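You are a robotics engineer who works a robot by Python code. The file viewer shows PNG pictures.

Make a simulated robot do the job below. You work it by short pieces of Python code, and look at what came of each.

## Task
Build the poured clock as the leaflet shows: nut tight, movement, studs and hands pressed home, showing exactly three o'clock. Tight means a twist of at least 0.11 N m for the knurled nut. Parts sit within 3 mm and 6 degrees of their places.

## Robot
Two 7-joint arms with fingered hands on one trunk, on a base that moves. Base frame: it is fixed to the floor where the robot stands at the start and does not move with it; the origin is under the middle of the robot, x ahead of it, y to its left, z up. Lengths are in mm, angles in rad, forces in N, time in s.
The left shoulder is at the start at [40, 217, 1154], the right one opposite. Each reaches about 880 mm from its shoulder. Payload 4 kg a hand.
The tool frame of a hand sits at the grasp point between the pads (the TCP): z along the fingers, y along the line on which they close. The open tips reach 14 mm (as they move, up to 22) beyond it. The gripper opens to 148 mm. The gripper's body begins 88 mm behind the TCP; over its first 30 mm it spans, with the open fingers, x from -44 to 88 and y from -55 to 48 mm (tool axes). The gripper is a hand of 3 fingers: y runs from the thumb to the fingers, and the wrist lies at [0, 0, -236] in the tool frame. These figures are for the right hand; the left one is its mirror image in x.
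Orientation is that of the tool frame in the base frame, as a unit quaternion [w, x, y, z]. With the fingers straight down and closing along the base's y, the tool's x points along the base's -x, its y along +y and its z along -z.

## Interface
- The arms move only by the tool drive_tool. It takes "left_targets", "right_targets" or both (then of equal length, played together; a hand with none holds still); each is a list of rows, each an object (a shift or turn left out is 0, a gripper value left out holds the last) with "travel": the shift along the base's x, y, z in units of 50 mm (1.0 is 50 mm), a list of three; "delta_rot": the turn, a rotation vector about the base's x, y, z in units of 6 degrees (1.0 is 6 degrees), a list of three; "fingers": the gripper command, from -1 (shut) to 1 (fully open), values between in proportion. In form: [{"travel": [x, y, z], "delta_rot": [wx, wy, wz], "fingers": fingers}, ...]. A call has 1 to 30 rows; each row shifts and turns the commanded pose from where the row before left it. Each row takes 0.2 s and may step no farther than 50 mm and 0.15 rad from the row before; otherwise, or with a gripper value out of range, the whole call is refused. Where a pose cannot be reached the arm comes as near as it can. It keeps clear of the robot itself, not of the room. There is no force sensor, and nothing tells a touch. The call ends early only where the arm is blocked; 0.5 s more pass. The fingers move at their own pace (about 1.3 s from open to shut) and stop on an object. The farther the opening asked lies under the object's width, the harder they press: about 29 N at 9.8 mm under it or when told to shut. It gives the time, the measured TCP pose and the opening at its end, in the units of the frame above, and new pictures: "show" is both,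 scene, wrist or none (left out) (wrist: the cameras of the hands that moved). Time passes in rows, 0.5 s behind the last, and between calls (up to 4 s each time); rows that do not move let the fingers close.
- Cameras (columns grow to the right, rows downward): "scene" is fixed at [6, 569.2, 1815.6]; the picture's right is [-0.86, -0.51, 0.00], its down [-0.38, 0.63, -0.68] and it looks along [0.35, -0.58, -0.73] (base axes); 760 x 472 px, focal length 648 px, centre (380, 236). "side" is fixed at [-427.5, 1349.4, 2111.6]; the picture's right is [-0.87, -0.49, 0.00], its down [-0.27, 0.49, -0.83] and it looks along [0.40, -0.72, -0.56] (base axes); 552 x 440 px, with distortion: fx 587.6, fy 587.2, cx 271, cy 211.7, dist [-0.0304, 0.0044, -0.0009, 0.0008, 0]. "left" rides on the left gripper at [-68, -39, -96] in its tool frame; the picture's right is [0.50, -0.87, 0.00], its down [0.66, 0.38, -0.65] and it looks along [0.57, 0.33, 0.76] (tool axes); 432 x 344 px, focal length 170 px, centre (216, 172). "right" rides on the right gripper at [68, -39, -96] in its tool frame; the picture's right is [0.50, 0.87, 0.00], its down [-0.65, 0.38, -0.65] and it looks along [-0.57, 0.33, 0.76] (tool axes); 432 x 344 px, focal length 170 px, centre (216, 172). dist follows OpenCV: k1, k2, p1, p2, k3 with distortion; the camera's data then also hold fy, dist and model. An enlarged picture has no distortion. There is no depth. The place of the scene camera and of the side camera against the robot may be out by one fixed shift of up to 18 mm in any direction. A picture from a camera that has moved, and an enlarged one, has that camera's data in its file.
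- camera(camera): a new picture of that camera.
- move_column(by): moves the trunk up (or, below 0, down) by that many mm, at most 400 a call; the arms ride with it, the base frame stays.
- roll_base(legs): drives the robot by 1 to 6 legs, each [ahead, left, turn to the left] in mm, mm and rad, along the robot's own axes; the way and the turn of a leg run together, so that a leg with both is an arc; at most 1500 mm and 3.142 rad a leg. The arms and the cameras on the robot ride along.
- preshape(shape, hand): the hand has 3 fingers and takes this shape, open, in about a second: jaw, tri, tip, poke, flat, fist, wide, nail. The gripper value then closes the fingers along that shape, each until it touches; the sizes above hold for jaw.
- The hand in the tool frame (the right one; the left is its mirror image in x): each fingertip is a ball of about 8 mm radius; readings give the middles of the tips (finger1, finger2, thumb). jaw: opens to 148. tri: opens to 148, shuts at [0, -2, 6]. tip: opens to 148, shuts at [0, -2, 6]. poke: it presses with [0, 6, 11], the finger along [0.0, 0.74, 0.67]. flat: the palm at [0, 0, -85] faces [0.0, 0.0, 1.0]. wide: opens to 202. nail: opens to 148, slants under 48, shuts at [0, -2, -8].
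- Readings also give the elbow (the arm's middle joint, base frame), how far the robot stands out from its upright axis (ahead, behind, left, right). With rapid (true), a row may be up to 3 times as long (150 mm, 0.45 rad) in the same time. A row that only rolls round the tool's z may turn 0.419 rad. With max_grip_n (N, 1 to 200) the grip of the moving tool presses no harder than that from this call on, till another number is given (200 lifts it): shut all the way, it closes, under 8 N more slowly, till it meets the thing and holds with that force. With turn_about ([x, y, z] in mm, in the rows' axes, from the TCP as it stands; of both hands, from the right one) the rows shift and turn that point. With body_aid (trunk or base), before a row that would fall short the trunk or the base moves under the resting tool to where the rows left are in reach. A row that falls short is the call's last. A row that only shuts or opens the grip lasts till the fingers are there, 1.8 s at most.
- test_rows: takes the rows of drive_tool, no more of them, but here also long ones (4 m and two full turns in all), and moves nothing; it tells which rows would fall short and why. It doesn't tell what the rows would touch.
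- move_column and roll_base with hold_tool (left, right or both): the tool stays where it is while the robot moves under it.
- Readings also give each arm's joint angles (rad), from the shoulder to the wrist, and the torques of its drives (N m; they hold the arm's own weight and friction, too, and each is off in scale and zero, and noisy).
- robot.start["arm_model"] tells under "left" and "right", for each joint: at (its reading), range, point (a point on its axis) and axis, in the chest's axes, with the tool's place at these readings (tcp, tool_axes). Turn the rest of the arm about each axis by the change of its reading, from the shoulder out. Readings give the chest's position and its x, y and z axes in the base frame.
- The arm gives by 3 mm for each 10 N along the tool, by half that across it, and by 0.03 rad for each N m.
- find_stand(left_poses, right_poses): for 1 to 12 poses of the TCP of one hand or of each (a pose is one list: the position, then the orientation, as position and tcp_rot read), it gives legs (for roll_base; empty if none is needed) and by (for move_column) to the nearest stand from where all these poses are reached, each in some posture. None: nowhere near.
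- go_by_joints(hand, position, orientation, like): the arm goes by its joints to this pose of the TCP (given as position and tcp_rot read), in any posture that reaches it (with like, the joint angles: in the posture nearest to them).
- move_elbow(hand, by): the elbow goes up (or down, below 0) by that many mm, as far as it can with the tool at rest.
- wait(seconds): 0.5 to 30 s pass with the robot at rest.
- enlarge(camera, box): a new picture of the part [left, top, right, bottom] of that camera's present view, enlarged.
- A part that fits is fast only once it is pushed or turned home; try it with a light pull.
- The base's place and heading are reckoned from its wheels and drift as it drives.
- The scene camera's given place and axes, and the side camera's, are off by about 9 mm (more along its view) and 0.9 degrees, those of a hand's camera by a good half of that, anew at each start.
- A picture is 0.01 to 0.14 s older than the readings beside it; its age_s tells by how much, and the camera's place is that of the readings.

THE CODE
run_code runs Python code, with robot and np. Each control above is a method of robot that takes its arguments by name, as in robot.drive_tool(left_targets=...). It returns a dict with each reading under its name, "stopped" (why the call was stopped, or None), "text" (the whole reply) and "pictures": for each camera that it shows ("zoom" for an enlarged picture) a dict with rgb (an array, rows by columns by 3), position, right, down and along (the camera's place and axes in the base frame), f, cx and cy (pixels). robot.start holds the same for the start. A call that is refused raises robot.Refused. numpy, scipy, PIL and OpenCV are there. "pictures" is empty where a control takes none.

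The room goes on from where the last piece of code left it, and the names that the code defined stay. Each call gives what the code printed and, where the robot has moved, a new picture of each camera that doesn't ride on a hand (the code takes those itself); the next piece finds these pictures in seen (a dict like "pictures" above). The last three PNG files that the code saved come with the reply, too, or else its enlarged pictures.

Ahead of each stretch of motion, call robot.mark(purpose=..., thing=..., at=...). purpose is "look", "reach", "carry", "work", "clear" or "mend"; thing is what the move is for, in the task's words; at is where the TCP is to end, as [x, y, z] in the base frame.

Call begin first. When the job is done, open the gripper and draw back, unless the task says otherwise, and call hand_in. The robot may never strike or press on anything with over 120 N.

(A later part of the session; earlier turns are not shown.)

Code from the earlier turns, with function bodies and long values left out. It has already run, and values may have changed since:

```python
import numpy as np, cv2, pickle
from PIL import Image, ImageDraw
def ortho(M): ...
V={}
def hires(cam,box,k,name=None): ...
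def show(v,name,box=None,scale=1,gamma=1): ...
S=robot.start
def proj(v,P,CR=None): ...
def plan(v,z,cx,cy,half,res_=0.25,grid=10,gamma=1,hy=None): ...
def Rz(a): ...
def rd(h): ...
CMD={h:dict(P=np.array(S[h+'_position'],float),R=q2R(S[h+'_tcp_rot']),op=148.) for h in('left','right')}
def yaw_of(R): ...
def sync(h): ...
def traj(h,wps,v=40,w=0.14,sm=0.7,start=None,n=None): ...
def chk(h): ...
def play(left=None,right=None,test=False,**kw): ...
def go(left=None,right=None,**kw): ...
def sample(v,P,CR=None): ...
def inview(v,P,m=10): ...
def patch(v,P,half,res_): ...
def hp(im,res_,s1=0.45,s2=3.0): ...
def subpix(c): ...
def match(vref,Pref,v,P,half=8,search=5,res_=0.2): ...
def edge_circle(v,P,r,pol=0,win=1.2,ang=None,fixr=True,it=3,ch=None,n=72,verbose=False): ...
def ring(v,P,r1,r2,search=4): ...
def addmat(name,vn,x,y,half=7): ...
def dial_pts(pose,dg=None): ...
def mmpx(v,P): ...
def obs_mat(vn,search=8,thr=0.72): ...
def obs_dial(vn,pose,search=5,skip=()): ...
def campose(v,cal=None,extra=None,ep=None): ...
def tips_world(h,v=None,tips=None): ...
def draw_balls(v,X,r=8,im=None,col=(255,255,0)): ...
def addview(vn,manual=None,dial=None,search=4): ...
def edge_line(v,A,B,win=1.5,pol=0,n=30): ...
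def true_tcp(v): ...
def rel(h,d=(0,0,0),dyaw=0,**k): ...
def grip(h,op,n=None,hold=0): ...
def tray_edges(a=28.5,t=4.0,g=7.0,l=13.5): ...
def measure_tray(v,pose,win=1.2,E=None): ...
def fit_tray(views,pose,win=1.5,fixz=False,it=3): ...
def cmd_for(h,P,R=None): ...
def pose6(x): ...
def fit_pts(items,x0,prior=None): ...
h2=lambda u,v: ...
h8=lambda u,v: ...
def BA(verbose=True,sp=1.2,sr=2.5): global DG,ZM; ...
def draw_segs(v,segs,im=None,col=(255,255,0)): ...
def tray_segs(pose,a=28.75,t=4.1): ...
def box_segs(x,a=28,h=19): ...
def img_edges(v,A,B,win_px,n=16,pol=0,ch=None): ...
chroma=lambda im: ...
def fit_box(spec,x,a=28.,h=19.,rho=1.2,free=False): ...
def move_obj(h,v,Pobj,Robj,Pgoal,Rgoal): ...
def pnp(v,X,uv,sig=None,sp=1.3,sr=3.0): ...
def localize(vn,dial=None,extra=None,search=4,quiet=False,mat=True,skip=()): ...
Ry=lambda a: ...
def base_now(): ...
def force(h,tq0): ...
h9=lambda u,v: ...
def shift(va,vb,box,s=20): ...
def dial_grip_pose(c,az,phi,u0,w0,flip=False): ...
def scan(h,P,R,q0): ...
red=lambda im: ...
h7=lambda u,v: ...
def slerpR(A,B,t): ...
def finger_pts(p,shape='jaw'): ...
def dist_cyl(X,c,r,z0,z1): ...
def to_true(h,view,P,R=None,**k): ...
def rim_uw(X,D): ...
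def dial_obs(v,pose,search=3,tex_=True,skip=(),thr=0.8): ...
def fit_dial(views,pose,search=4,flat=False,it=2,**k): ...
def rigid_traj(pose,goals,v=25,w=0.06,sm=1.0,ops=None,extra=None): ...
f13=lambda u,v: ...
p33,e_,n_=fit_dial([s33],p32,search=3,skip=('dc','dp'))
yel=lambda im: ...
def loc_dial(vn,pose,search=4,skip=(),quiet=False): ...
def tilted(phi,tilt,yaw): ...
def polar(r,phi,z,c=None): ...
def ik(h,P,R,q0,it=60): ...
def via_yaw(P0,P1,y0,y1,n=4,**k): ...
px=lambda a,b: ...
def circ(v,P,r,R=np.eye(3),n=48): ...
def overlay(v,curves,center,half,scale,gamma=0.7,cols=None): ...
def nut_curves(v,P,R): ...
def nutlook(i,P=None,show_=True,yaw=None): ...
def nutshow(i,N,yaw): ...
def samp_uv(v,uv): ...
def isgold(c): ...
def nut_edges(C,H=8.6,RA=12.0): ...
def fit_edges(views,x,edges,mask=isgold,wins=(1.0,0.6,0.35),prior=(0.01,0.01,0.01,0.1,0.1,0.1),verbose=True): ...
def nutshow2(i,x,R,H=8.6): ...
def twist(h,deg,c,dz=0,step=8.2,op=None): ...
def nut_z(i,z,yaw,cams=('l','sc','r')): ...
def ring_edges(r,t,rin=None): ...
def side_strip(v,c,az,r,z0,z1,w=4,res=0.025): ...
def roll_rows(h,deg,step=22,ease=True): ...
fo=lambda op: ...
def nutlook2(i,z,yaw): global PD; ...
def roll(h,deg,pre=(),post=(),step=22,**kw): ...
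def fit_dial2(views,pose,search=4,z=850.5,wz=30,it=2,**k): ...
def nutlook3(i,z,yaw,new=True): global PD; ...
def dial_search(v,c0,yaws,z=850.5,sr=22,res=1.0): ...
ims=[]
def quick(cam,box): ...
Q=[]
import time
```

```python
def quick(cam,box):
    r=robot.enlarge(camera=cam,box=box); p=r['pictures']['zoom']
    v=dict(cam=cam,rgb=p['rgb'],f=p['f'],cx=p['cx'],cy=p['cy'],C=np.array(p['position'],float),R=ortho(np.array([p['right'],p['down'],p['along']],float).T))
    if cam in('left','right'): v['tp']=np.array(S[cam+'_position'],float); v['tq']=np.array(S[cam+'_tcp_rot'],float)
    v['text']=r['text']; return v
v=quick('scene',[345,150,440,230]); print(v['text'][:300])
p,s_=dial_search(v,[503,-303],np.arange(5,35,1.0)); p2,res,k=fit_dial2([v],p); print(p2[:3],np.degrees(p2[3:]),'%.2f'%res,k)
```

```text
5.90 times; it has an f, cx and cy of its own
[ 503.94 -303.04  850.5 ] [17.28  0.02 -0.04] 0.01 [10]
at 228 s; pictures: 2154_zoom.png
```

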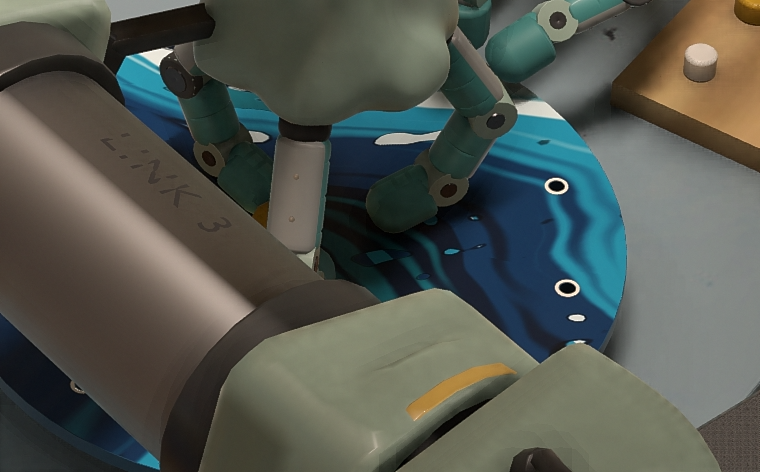

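```python
PD=np.r_[p2[:2],850.47,p2[3],0,0]
v=hires('left',[30,0,402,250],6,'l62'); s=hires('scene',[310,135,450,250],6,'sc62'); r_=hires('right',[100,0,400,260],6,'r62')
PD=fit_dial([s],PD,flat=True)[0]; print(PD[:3],np.degrees(PD[3]))
loc_dial('l62',PD); loc_dial('r62',PD,search=6); print(true_tcp(v)[0])
for H in(8.0,8.5):
    x,R=fit_edges([v,r_],[504.1,-302.6,860,np.radians(8),0,0],lambda C:nut_edges(C,H),wins=(0.8,0.5,0.35),prior=(.1,.1,0.01,0.1,300,300))
a=proj(r_,x[:3]); show(r_,'a.png',box=(a[0]-130,a[1]-110,a[0]+130,a[1]+110),scale=4,gamma=0.55)
a=proj(v,x[:3]); show(v,'b.png',box=(a[0]-180,a[1]-200,a[0]+180,a[1]+180),scale=2.7,gamma=0.7)
Image.fromarray(np.hstack([side_strip(r_,x,248,12,847,880,w=8,res=0.04),side_strip(v,x,38,12,847,880,w=8,res=0.04),side_strip(r_,x,248,0,847,880,w=8,res=0.04)])).save('c.png')
```

```text
[ 503.95 -302.99  850.47] 17.266048968712234
l62 n 24 med 0.07 max 0.51 e [ 0.12 -1.26 -0.06 -0.58 -0.33  0.43]
r62 n 29 med 0.05 max 0.49 e [ 0.63  2.51  2.56 -1.31  0.91  1.84]
[ 493.68 -311.41  848.48]
pos [ 504.51 -302.07  859.92] yaw 9.2 tilt deg [-0. -0.] n [73, 77] med 0.152
pos [ 504.52 -301.97  859.91] yaw 8.3 tilt deg [-0. -0.] n [83, 84] med 0.105
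at 228 s; pictures: a.png, b.png, c.png
```

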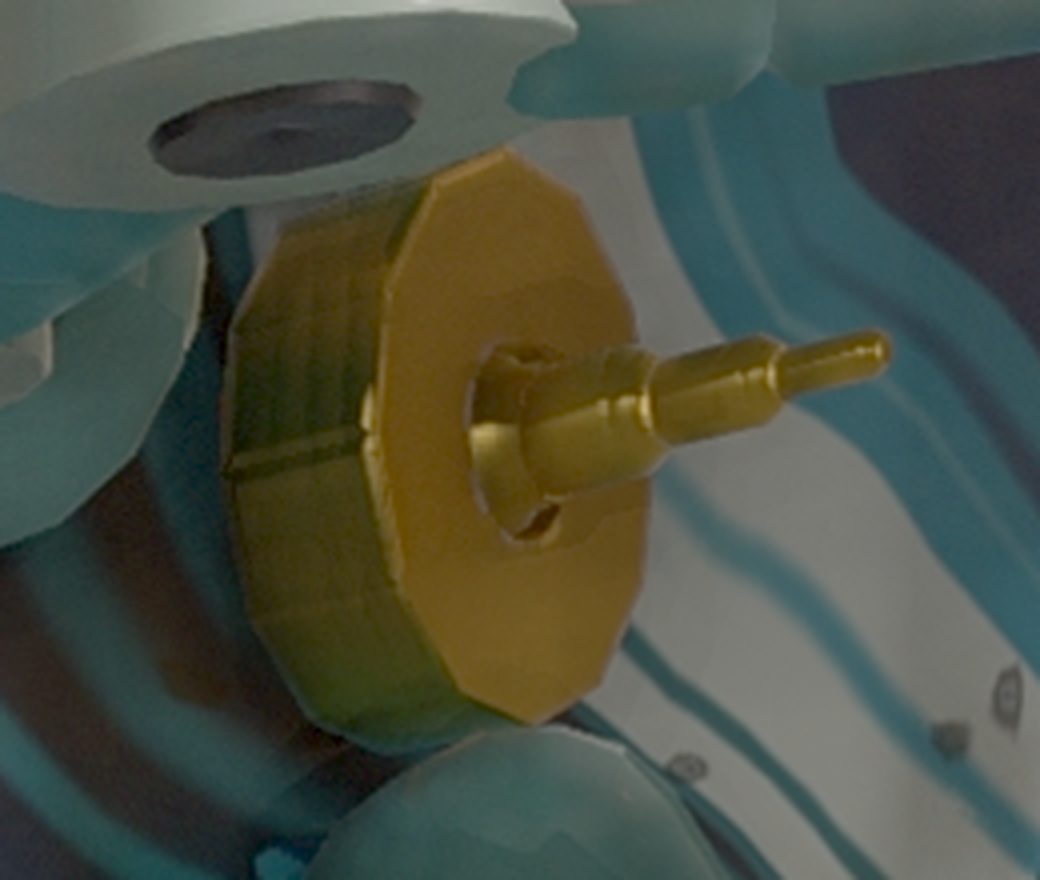

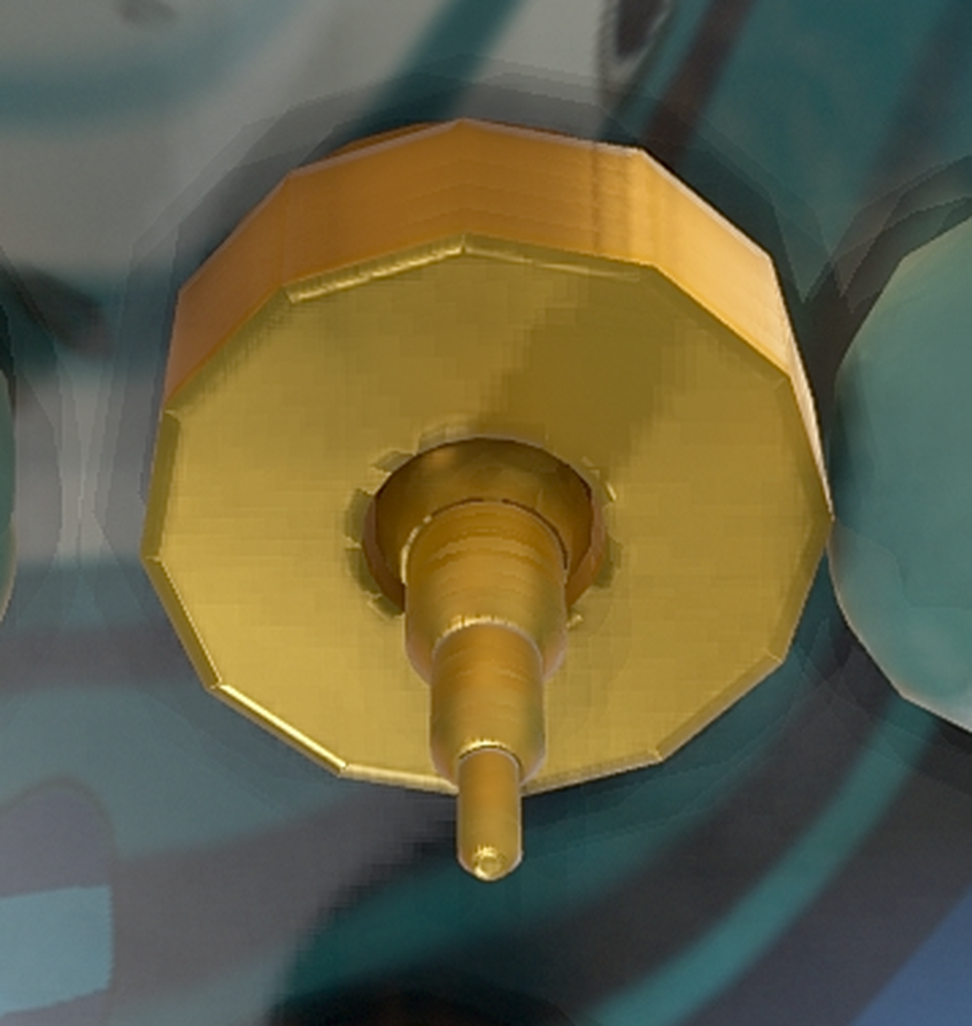

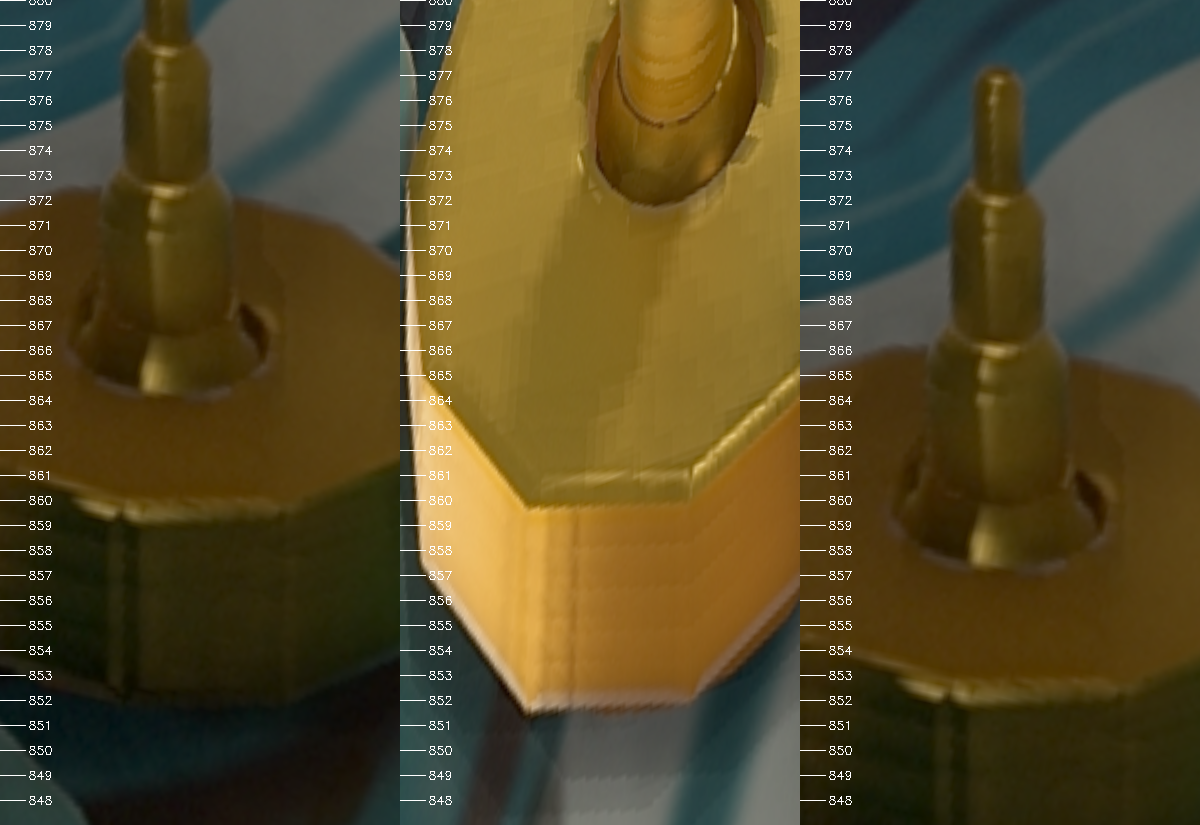

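```python
robot.mark(purpose='work',thing='knurled nut',at=[504.0,-302.5,847.0])
P0=CMD['left']['P'].copy()
t=traj('left',[dict(P=P0+[2,2,2.5],n=1),dict(P=P0+[9.4,8.1,2.5],n=2)],sm=0.3); play(left=t)
roll('left',78.3,post=[{'travel':[0,0,-3.0/50]},{'travel':[0,0,-2.4/50]}]); chk('left')
v=hires('left',[30,0,402,250],5,'l63'); s=hires('scene',[310,135,450,250],6,'sc63'); PD=fit_dial([s],PD,flat=True)[0]; print(PD[:3],np.degrees(PD[3]))
loc_dial('l63',PD); print(true_tcp(v)[0],CMD['left']['P']); show(v,'a.png',box=(650,600,1200,1100),scale=1.5)
```

```text
left t=231.1 P=[ 503.7 -301.8  846.3] q=[0.0, 0.982, -0.188, 0.0] op=35.5 j=[ 1.52  0.16 -1.71  1.5  -2.13  1.69  2.39]
   cam-TCP [ 502.35 -301.03  845.36] yaw 158.35 err [-0.55  2.62 -1.04] rot err mrad [ 2.54 -0.26  0.91]
   tips [[-21.7, 12.8, -8.8], [21.9, 12.9, -9.1], [-0.5, -26.3, -7.8]] tq [16.91, -0.27, 8.56, 0.82, -0.01, -0.05, -0.27]
[ 503.95 -303.04  850.47] 17.18009169427287
l63 n 23 med 0.05 max 0.23 e [ 2.65 -1.61  1.49 -0.2   0.35  0.38]
[ 504.99 -302.64  846.84] [ 502.9  -303.65  846.4 ]
at 231 s; pictures: scene, side, a.png
```

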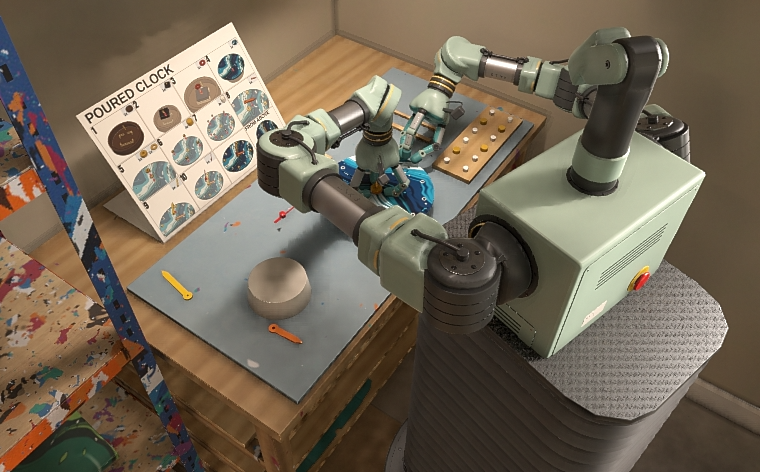

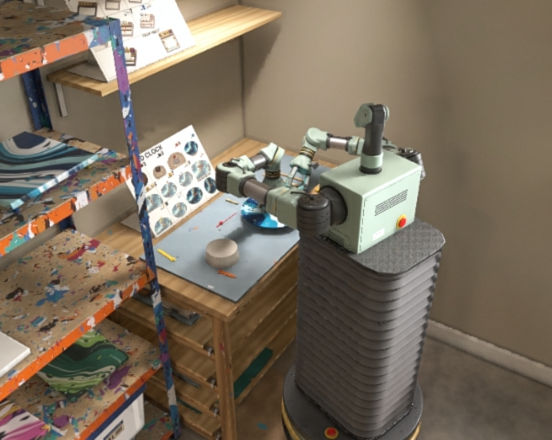

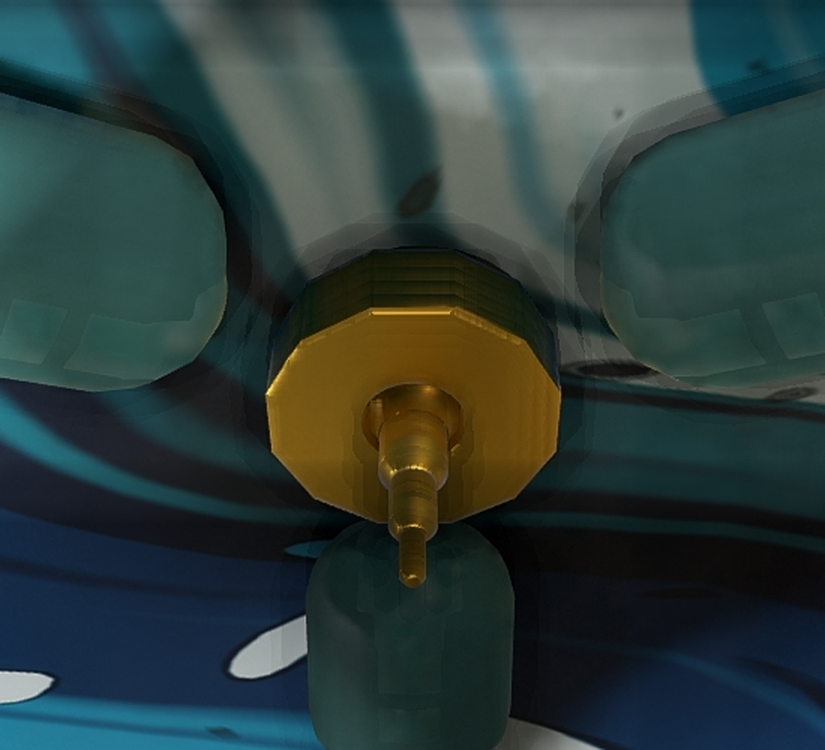

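```python
def nutlook4(i,yaw,z=859.8,hr=True):
    global PD
    v=hires('left',[120,60,320,240],5,'l%d'%i) if False else hires('left',[30,0,402,250],5,'l%d'%i); s=hires('scene',[310,135,450,250],6,'sc%d'%i)
    p,s_=dial_search(s,PD[:2],np.degrees(PD[3])+np.arange(-45,10,1.0),z=850.47,sr=10)
    pd,res,n=fit_dial2([s],p,z=850.47); print('dial',pd[:3],np.degrees(pd[3:]),n); PD=pd
    loc_dial('l%d'%i,pd); Pt,Rt=true_tcp(v); print('tcp',Pt,'yaw %.1f'%yaw_of(Rt),'cmd',CMD['left']['P'])
    c=pd[:2]+Rz(pd[3]-np.radians(17.27))[:2,:2]@np.array([0.5,0.8])
    im=plan(v,z,c[0],c[1],16,0.04,grid=0,gamma=0.7); Image.fromarray(im).save('b.png')
    # flats from the edges' directions
    g=cv2.GaussianBlur(np.log(im.astype(np.float32)+10),(0,0),3); gx=np.stack([cv2.Sobel(g[...,k],cv2.CV_32F,1,0) for k in range(3)],-1); gy=np.stack([cv2.Sobel(g[...,k],cv2.CV_32F,0,1) for k in range(3)],-1)
    k=(gx**2+gy**2).argmax(2)[...,None]; gx=np.take_along_axis(gx,k,2)[...,0]; gy=np.take_along_axis(gy,k,2)[...,0]
    n=im.shape[0]; yy,xx=np.mgrid[:n,:n]; rr=np.hypot(yy-n/2,xx-n/2)*0.04; az=np.arctan2(-(xx-n/2),-(yy-n/2)); ga=np.arctan2(-gx,-gy)
    gold=cv2.erode(isgold(im.astype(float)).astype(np.uint8),np.ones((3,3))); teal=cv2.dilate((im[...,1]>im[...,0]*1.15).astype(np.uint8),np.ones((25,25)))
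    m=(rr>10.8)&(rr<13)&(np.abs(np.cos(ga-az))>0.94)&(teal==0)
    zc=((gx**2+gy**2)*np.exp(12j*ga))[m].sum(); ny=np.degrees(np.angle(zc))/12
    print('nut flats %.1f (mod 30), hand %.1f, nut-dial %.1f'%(ny%30,yaw_of(Rt)%30,(ny-np.degrees(pd[3]))%30),'coh %.2f'%(abs(zc)/(gx**2+gy**2)[m].sum()))
    show(v,'a.png',box=(650,600,1200,1100),scale=1.5)
r=roll('left',-40,pre=[{'fingers':-1}],step=7,max_grip_n=12); chk('left')
nutlook4(64,118)
```

```text
left t=233.3 P=[ 503.6 -302.1  845.8] q=[0.001, 0.859, -0.511, -0.001] op=16.0 j=[ 1.57  0.15 -1.79  1.5  -2.04  1.6   1.73]
   cam-TCP [ 503.24 -302.34  847.47] yaw 118.30 err [0.34 1.31 1.07] rot err mrad [0.47 4.51 0.07]
   tips [[-11.2, 6.6, -9.3], [11.9, 6.8, -10.1], [-0.4, -14.6, -10.4]] tq [17.76, 0.28, 8.65, 0.65, -0.09, -0.16, -0.31]
dial [ 504.32 -302.07  850.47] [15.58 -0.01  0.  ] [20]
l64 n 30 med 0.03 max 1.21 e [ 0.42 -0.85 -0.95  0.25 -2.11  1.69]
tcp [ 503.98 -303.17  846.5 ] yaw 118.4 cmd [ 502.9  -303.65  846.4 ]
nut flats 29.4 (mod 30), hand 28.4, nut-dial 13.8 coh 0.69
at 233 s; pictures: scene, side, b.png, a.png
```

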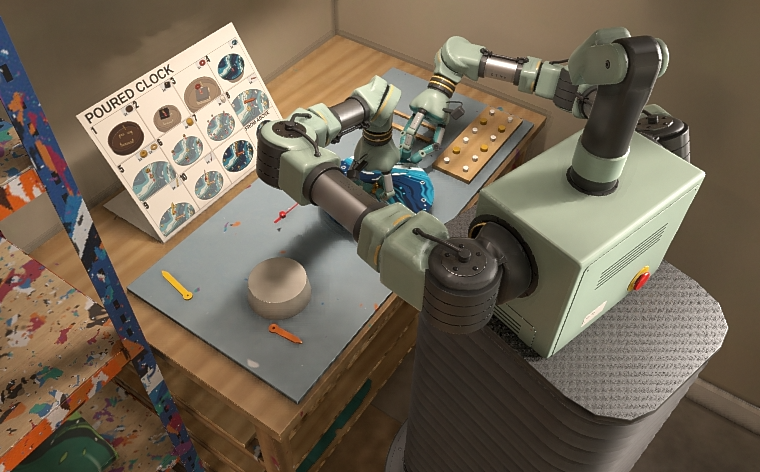

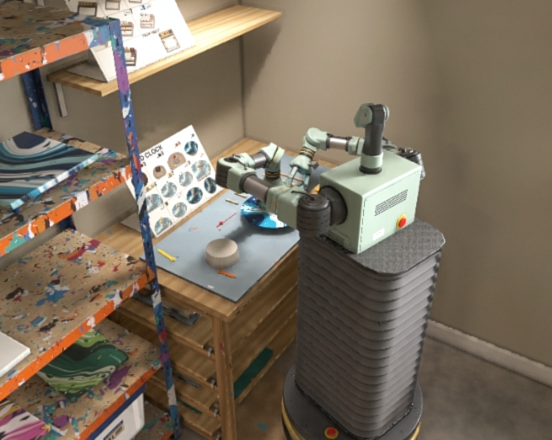

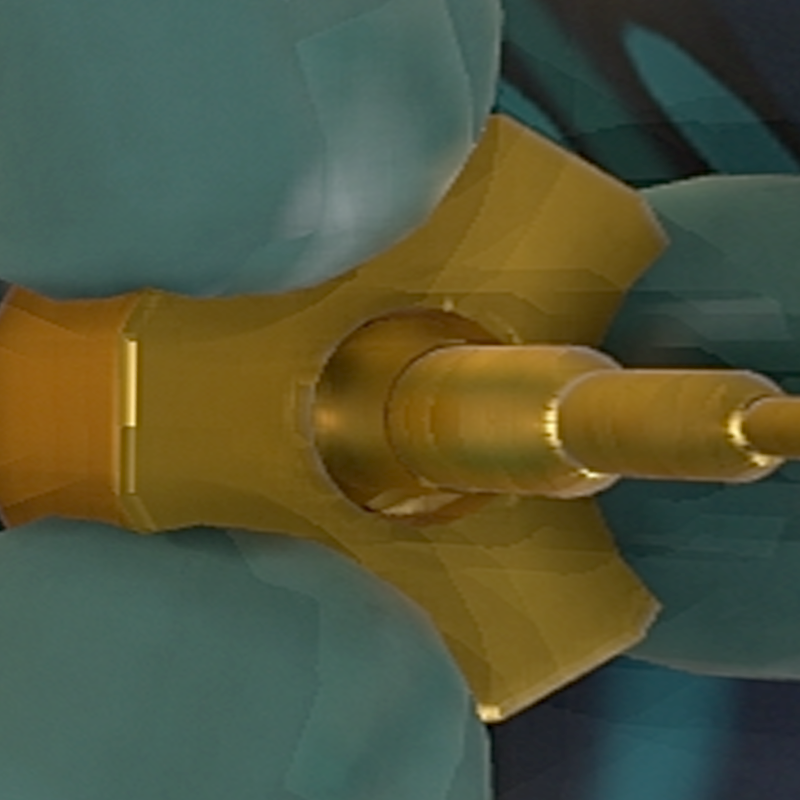

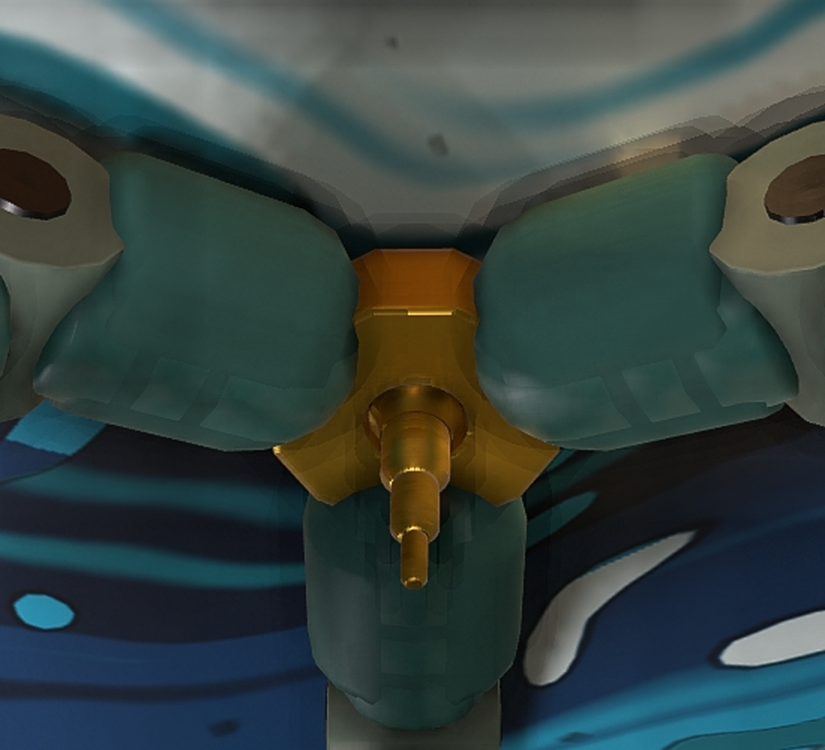

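```python
grip('left',17,n=20); print(rd('left'),S['left_fingertips'],S['left_joint torques'])
r=roll('left',-35,step=7); chk('left')
nutlook4(65,83)
```

```text
left t=234.1 P=[ 503.2 -301.8  848.4] q=[0.003, 0.859, -0.512, 0.0] op=18.9 j=[ 1.57  0.15 -1.79  1.51 -2.04  1.6   1.73] [[-14.6, 8.5, -8.3], [14.9, 9.5, -8.2], [-0.1, -18.6, -8.0]] [15.6, 0.41, 6.95, 1.11, 0.1, 0.01, -0.2]
left t=235.9 P=[ 503.8 -304.   846.9] q=[0.0, -0.664, 0.747, 0.001] op=18.9 j=[ 1.61  0.14 -1.85  1.51 -1.97  1.54  1.15]
   cam-TCP [ 503.35 -301.75  847.23] yaw 83.34 err [0.45 1.9  0.83] rot err mrad [ 2.46 -0.38  0.65]
   tips [[-13.7, 7.8, -10.1], [13.3, 8.4, -10.1], [0.4, -15.9, -10.4]] tq [18.76, 0.46, 10.11, 0.1, -0.05, 0.06, -0.27]
dial [ 502.85 -302.35  850.47] [15.19  0.01 -0.04] [12]
l65 n 31 med 0.10 max 1.30 e [-0.32 -1.13 -0.8  -0.61 -0.82 -0.74]
tcp [ 503.07 -302.9   846.43] yaw 83.3 cmd [ 502.9  -303.65  846.4 ]
nut flats 24.9 (mod 30), hand 23.3, nut-dial 9.7 coh 0.62
at 236 s; pictures: scene, side, b.png, a.png
```

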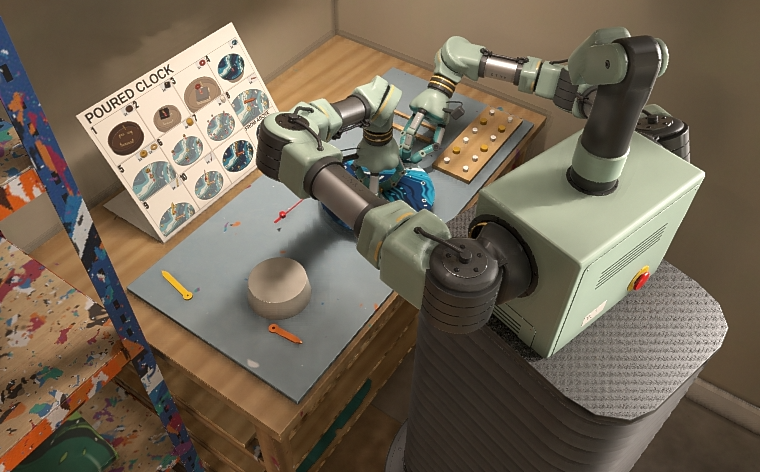

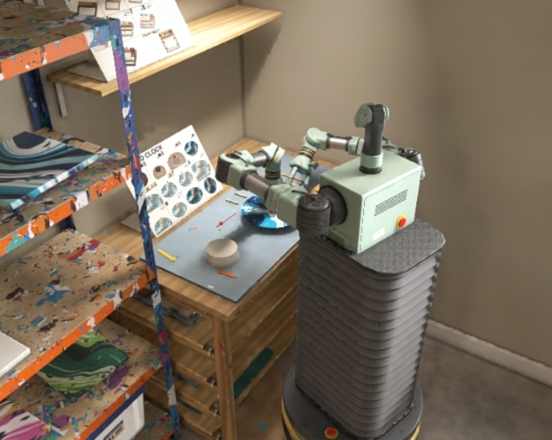

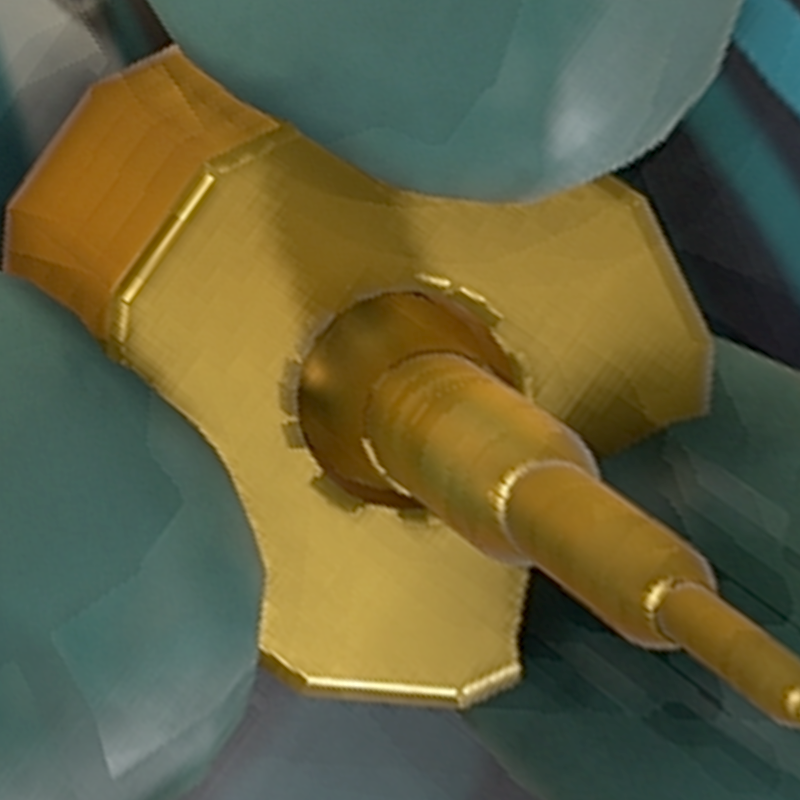

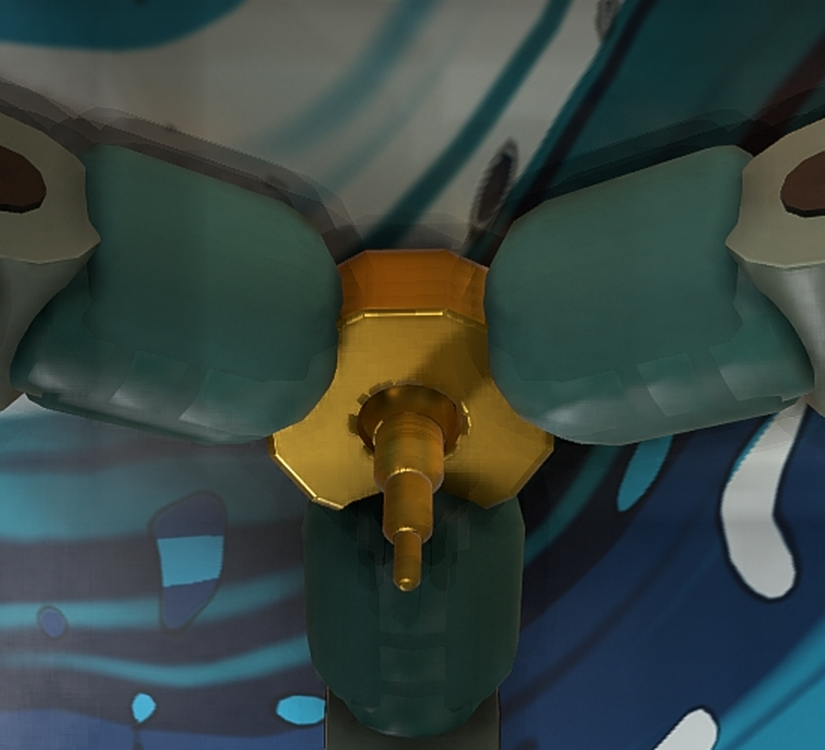

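```python
r=roll('left',-45,step=7); chk('left')
nutlook4(66,38,z=859.6)
r_=hires('right',[150,40,330,170],6,'r66'); C,Rc=campose(V['r62']); r_['cam']='fix'; r_['C']=C; r_['R']=Rc
c=PD[:2]+Rz(PD[3]-np.radians(17.27))[:2,:2]@np.array([0.5,0.8])
x,R=fit_edges([V['l66'],r_],[c[0],c[1],859.6,np.radians(39),0,0],lambda C:nut_edges(C,8.2),wins=(0.8,0.5,0.35),prior=(.1,.1,0.01,0.1,300,300))
a=proj(r_,x[:3]); show(r_,'c.png',box=(a[0]-130,a[1]-110,a[0]+130,a[1]+110),scale=4,gamma=0.55)
```

```text
left t=238.2 P=[ 501.8 -303.8  848.6] q=[-0.002, -0.324, 0.946, 0.0] op=19.3 j=[ 1.65  0.13 -1.91  1.51 -1.89  1.46  0.38]
   cam-TCP [ 502.34 -301.6   847.77] yaw 37.83 err [-0.56  2.05  1.37] rot err mrad [-2.1   1.83 -8.17]
   tips [[-12.2, 6.2, -10.2], [16.0, 11.6, -8.4], [0.1, -16.7, -8.7]] tq [17.87, 0.83, 7.32, 0.11, -0.15, -0.11, -0.3]
dial [ 494.22 -319.1   850.47] [13.56 -0.04 -0.07] [13]
l66 n 19 med 0.30 max 1.85 e [ 1.21 -0.54 -0.88  3.05  1.26 -4.28]
tcp [ 502.24 -302.54  846.57] yaw 37.7 cmd [ 502.9  -303.65  846.4 ]
nut flats 25.5 (mod 30), hand 7.7, nut-dial 11.9 coh 0.23
pos [ 494.72 -319.07  858.95] yaw 34.8 tilt deg [0. 0.] n [22, 42] med 0.103
at 255 s; pictures: scene, side, b.png, a.png, c.png
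```

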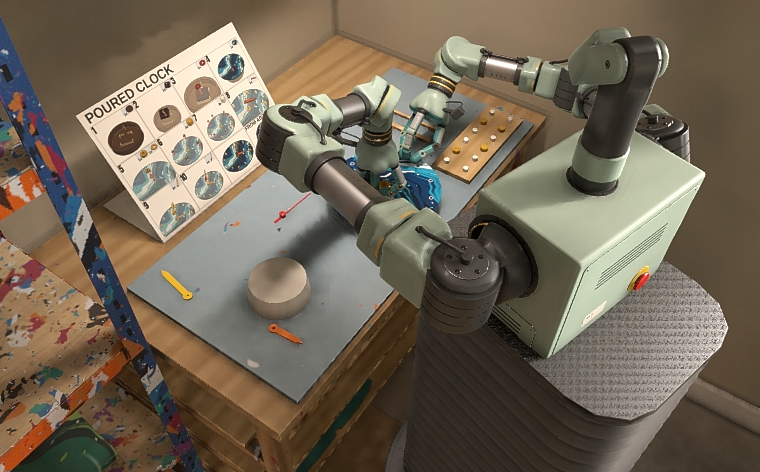

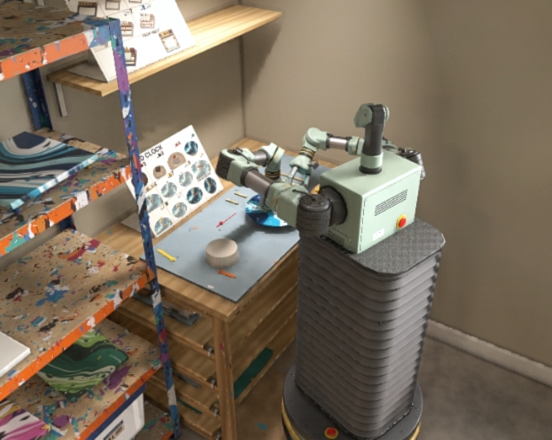

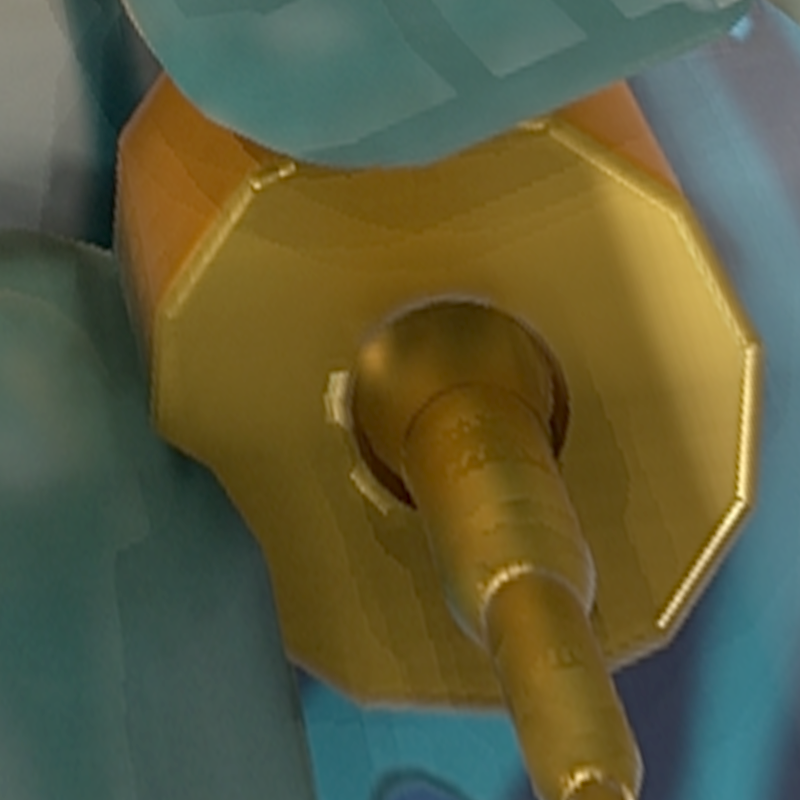

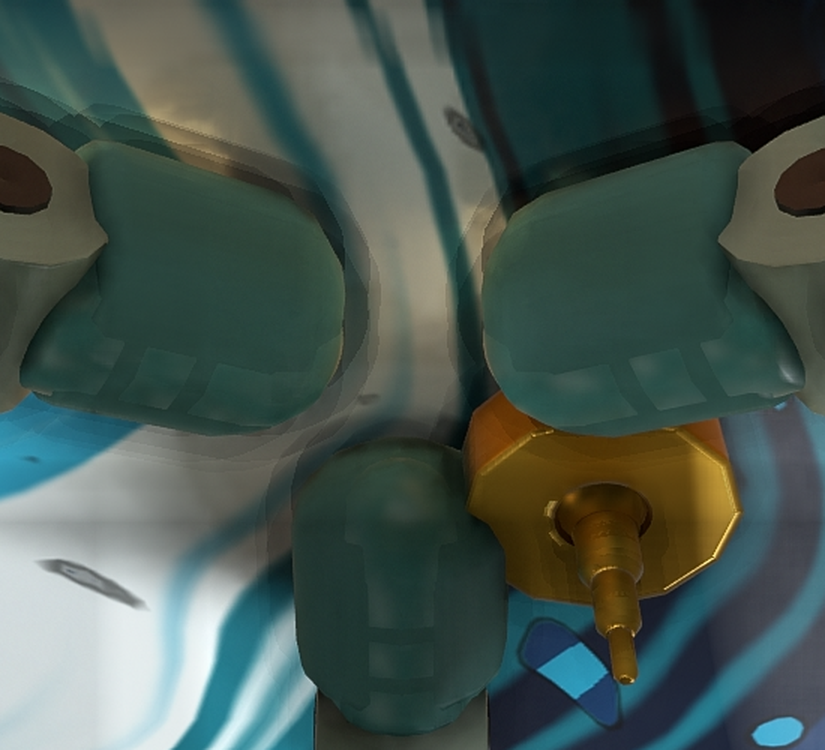

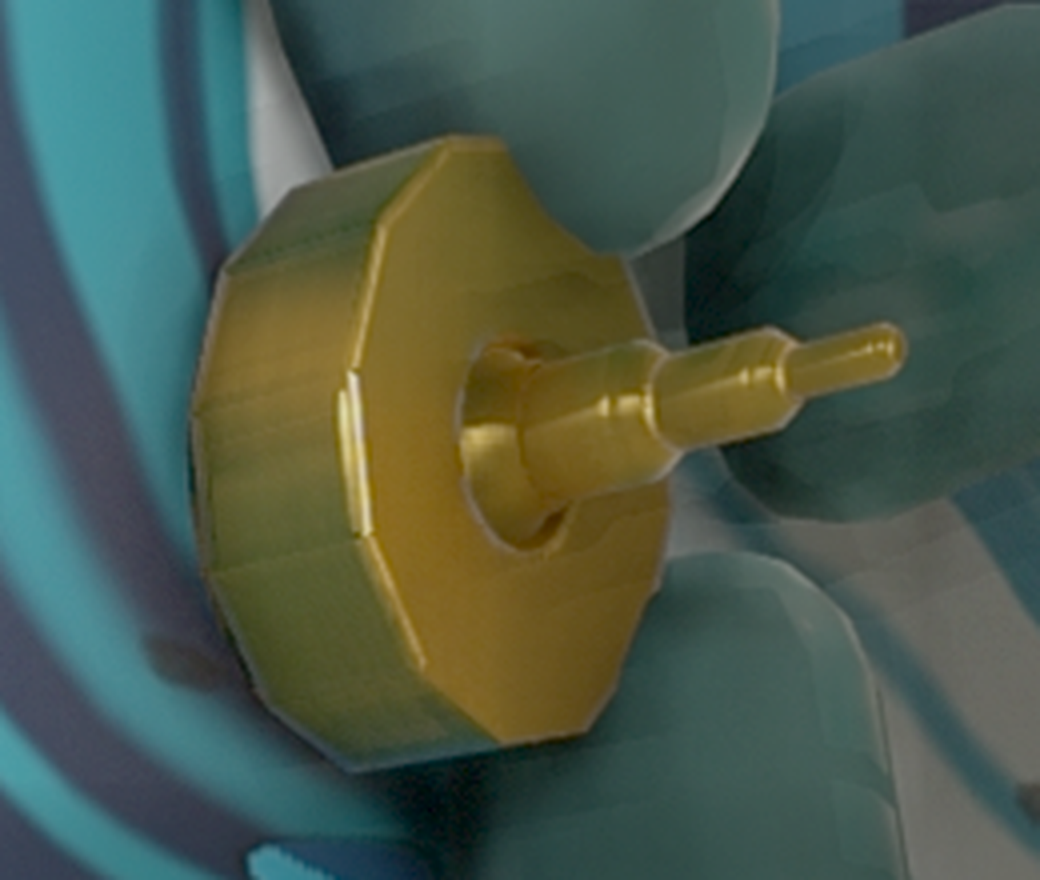

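```python
v=quick('scene',[345,150,440,230]); p,s_=dial_search(v,PD[:2],np.arange(-10,35,1.0),z=850.47); p2,res,k=fit_dial2([v],p,z=850.47); print(p2[:3],np.degrees(p2[3:]),'%.2f'%res,k)
v2=quick('left',[200,130,290,220]); show(v2,'a.png',scale=2,gamma=0.7)
```

```text
[ 494.32 -319.46  850.47] [13.9  -0.02 -0.05] 0.02 [19]
at 261 s; pictures: a.png
```

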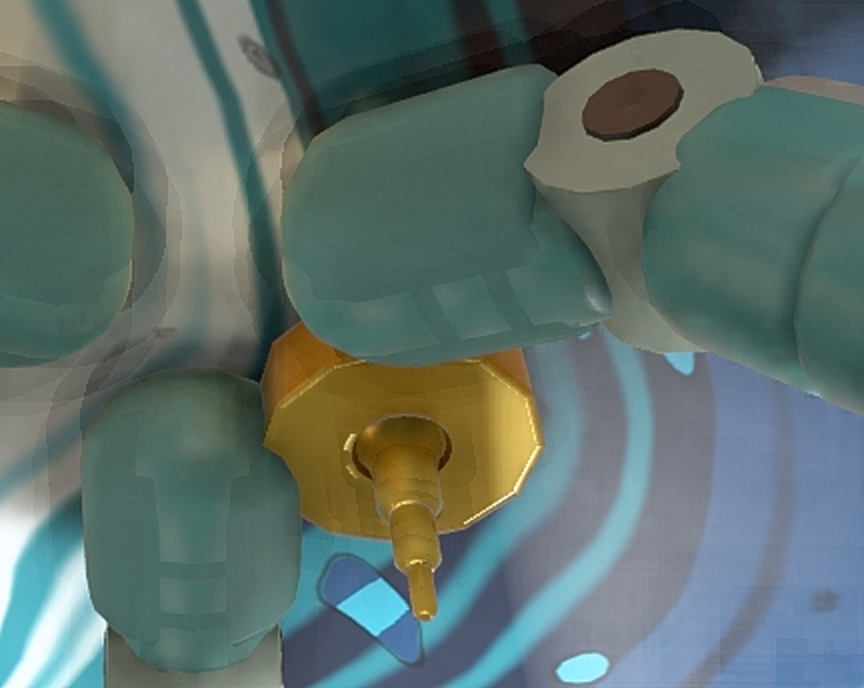

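```python
robot.mark(purpose='mend',thing='knurled nut',at=[497,-314,872.0])
t=traj('left',[rel('left',(0,0,5),op=30,n=1),rel('left',(-3,-5,20),op=40,v=12),rel('left',(-8.6,-16.5,26),op=40,v=12)],sm=0.4); play(left=t); chk('left')
for i in range(2):
    v=quick('scene',[345,150,440,230]); p,s_=dial_search(v,PD[:2],np.arange(0,25,1.0),z=850.47); p2,res,k=fit_dial2([v],p,z=850.47); print(p2[:3],np.degrees(p2[3:]),'%.2f'%res,k)
```

```text
left t=262.9 P=[ 495.6 -320.8  873.3] q=[-0.002, -0.326, 0.945, 0.0] op=38.5 j=[ 1.69  0.09 -1.89  1.48 -1.86  1.51  0.36]
   cam-TCP [ 494.3  -319.54  872.78] yaw 37.97 err [0.   0.61 0.38] rot err mrad [-0.6   3.52 -5.81]
   tips [[-24.9, 13.8, -8.0], [25.0, 13.9, -8.5], [0.2, -27.3, -7.9]] tq [18.15, 0.5, 9.12, -0.69, -0.1, 0.05, -0.24]
[ 494.4  -319.71  850.47] [13.89  0.02  0.  ] 0.03 [19]
[ 494.4  -319.71  850.47] [13.89  0.02 -0.  ] 0.03 [19]
at 263 s; pictures: scene, side, 2337_zoom.png, 2338_zoom.png
```

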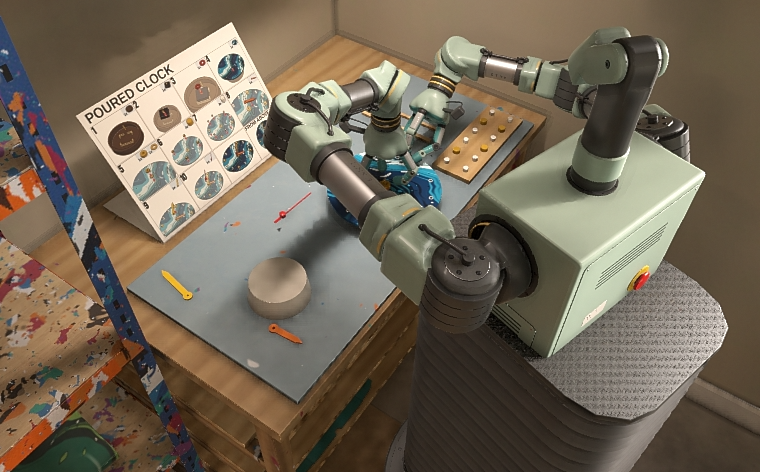

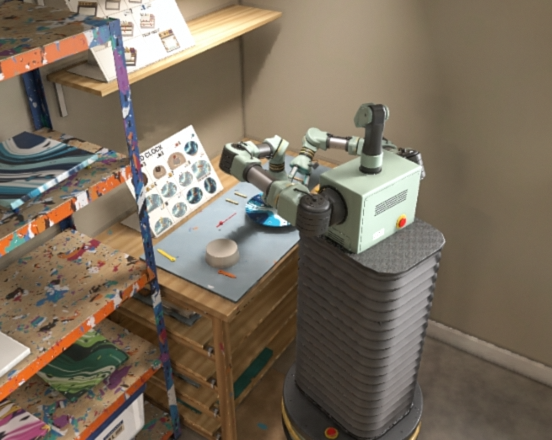

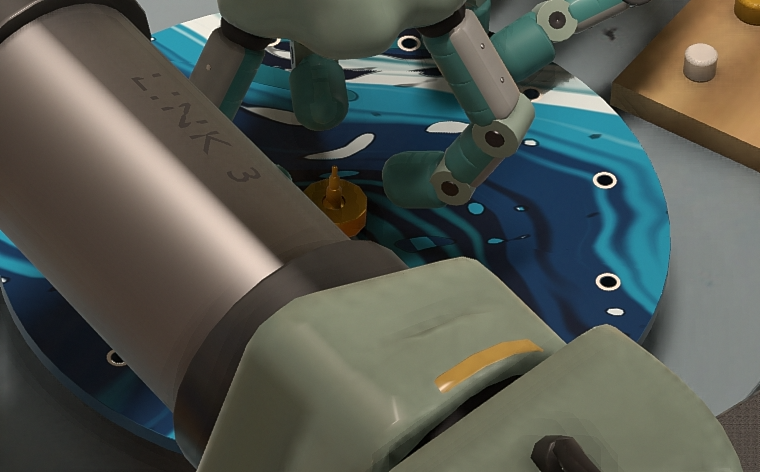

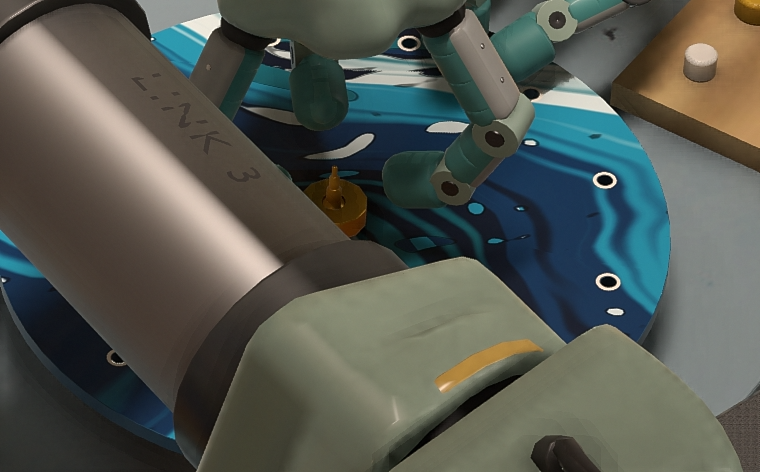

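```python
PD=np.r_[p2[:2],850.47,p2[3],0,0]
v=hires('left',[30,0,402,250],6,'l67'); s=hires('scene',[320,130,450,250],6,'sc67'); r_=hires('right',[100,0,400,260],6,'r67')
PD=fit_dial([s],PD,flat=True)[0]; print(PD[:3],np.degrees(PD[3]))
loc_dial('l67',PD); loc_dial('r67',PD,search=6); print(true_tcp(v)[0])
c=PD[:2]+Rz(PD[3]-np.radians(17.27))[:2,:2]@np.array([0.5,0.8])
for y in (0,10,20):
    x,R=fit_edges([v,r_,s],[c[0],c[1],859.7,np.radians(y),0,0],lambda C:nut_edges(C,8.2),wins=(0.8,0.5,0.35),prior=(.1,.1,0.01,0.1,300,300))
Image.fromarray(np.hstack([side_strip(V['r62'],[504.52,-302.0],252,0,847,880,w=14,res=0.04),side_strip(r_,x,252,0,847,880,w=14,res=0.04)])).save('c.png')
Image.fromarray(np.hstack([plan(V['l62'],859.9,504.5,-302,16,0.05,grid=0,gamma=0.7),plan(v,859.7,x[0],x[1],16,0.05,grid=0,gamma=0.7)])).save('b.png')
a=proj(v,x[:3]); show(v,'a.png',box=(a[0]-180,a[1]-200,a[0]+180,a[1]+180),scale=2.7,gamma=0.7)
```

```text
[ 494.4  -319.68  850.47] 13.884949199019362
l67 n 32 med 0.07 max 1.02 e [-0.11  0.07 -0.25 -0.87  0.02 -0.41]
r67 n 28 med 0.03 max 0.88 e [ 0.46  2.57  2.56 -1.3   0.75  0.82]
[ 494.19 -319.52  872.54]
pos [ 494.62 -320.2   859.75] yaw 0.7 tilt deg [ 0. -0.] n [67, 65, 45] med 0.117
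pos [ 494.58 -320.2   859.75] yaw 8.4 tilt deg [ 0. -0.] n [66, 69, 47] med 0.111
pos [ 494.58 -320.17  859.71] yaw 21.8 tilt deg [ 0. -0.] n [64, 69, 42] med 0.109
at 263 s; pictures: c.png, b.png, a.png
```

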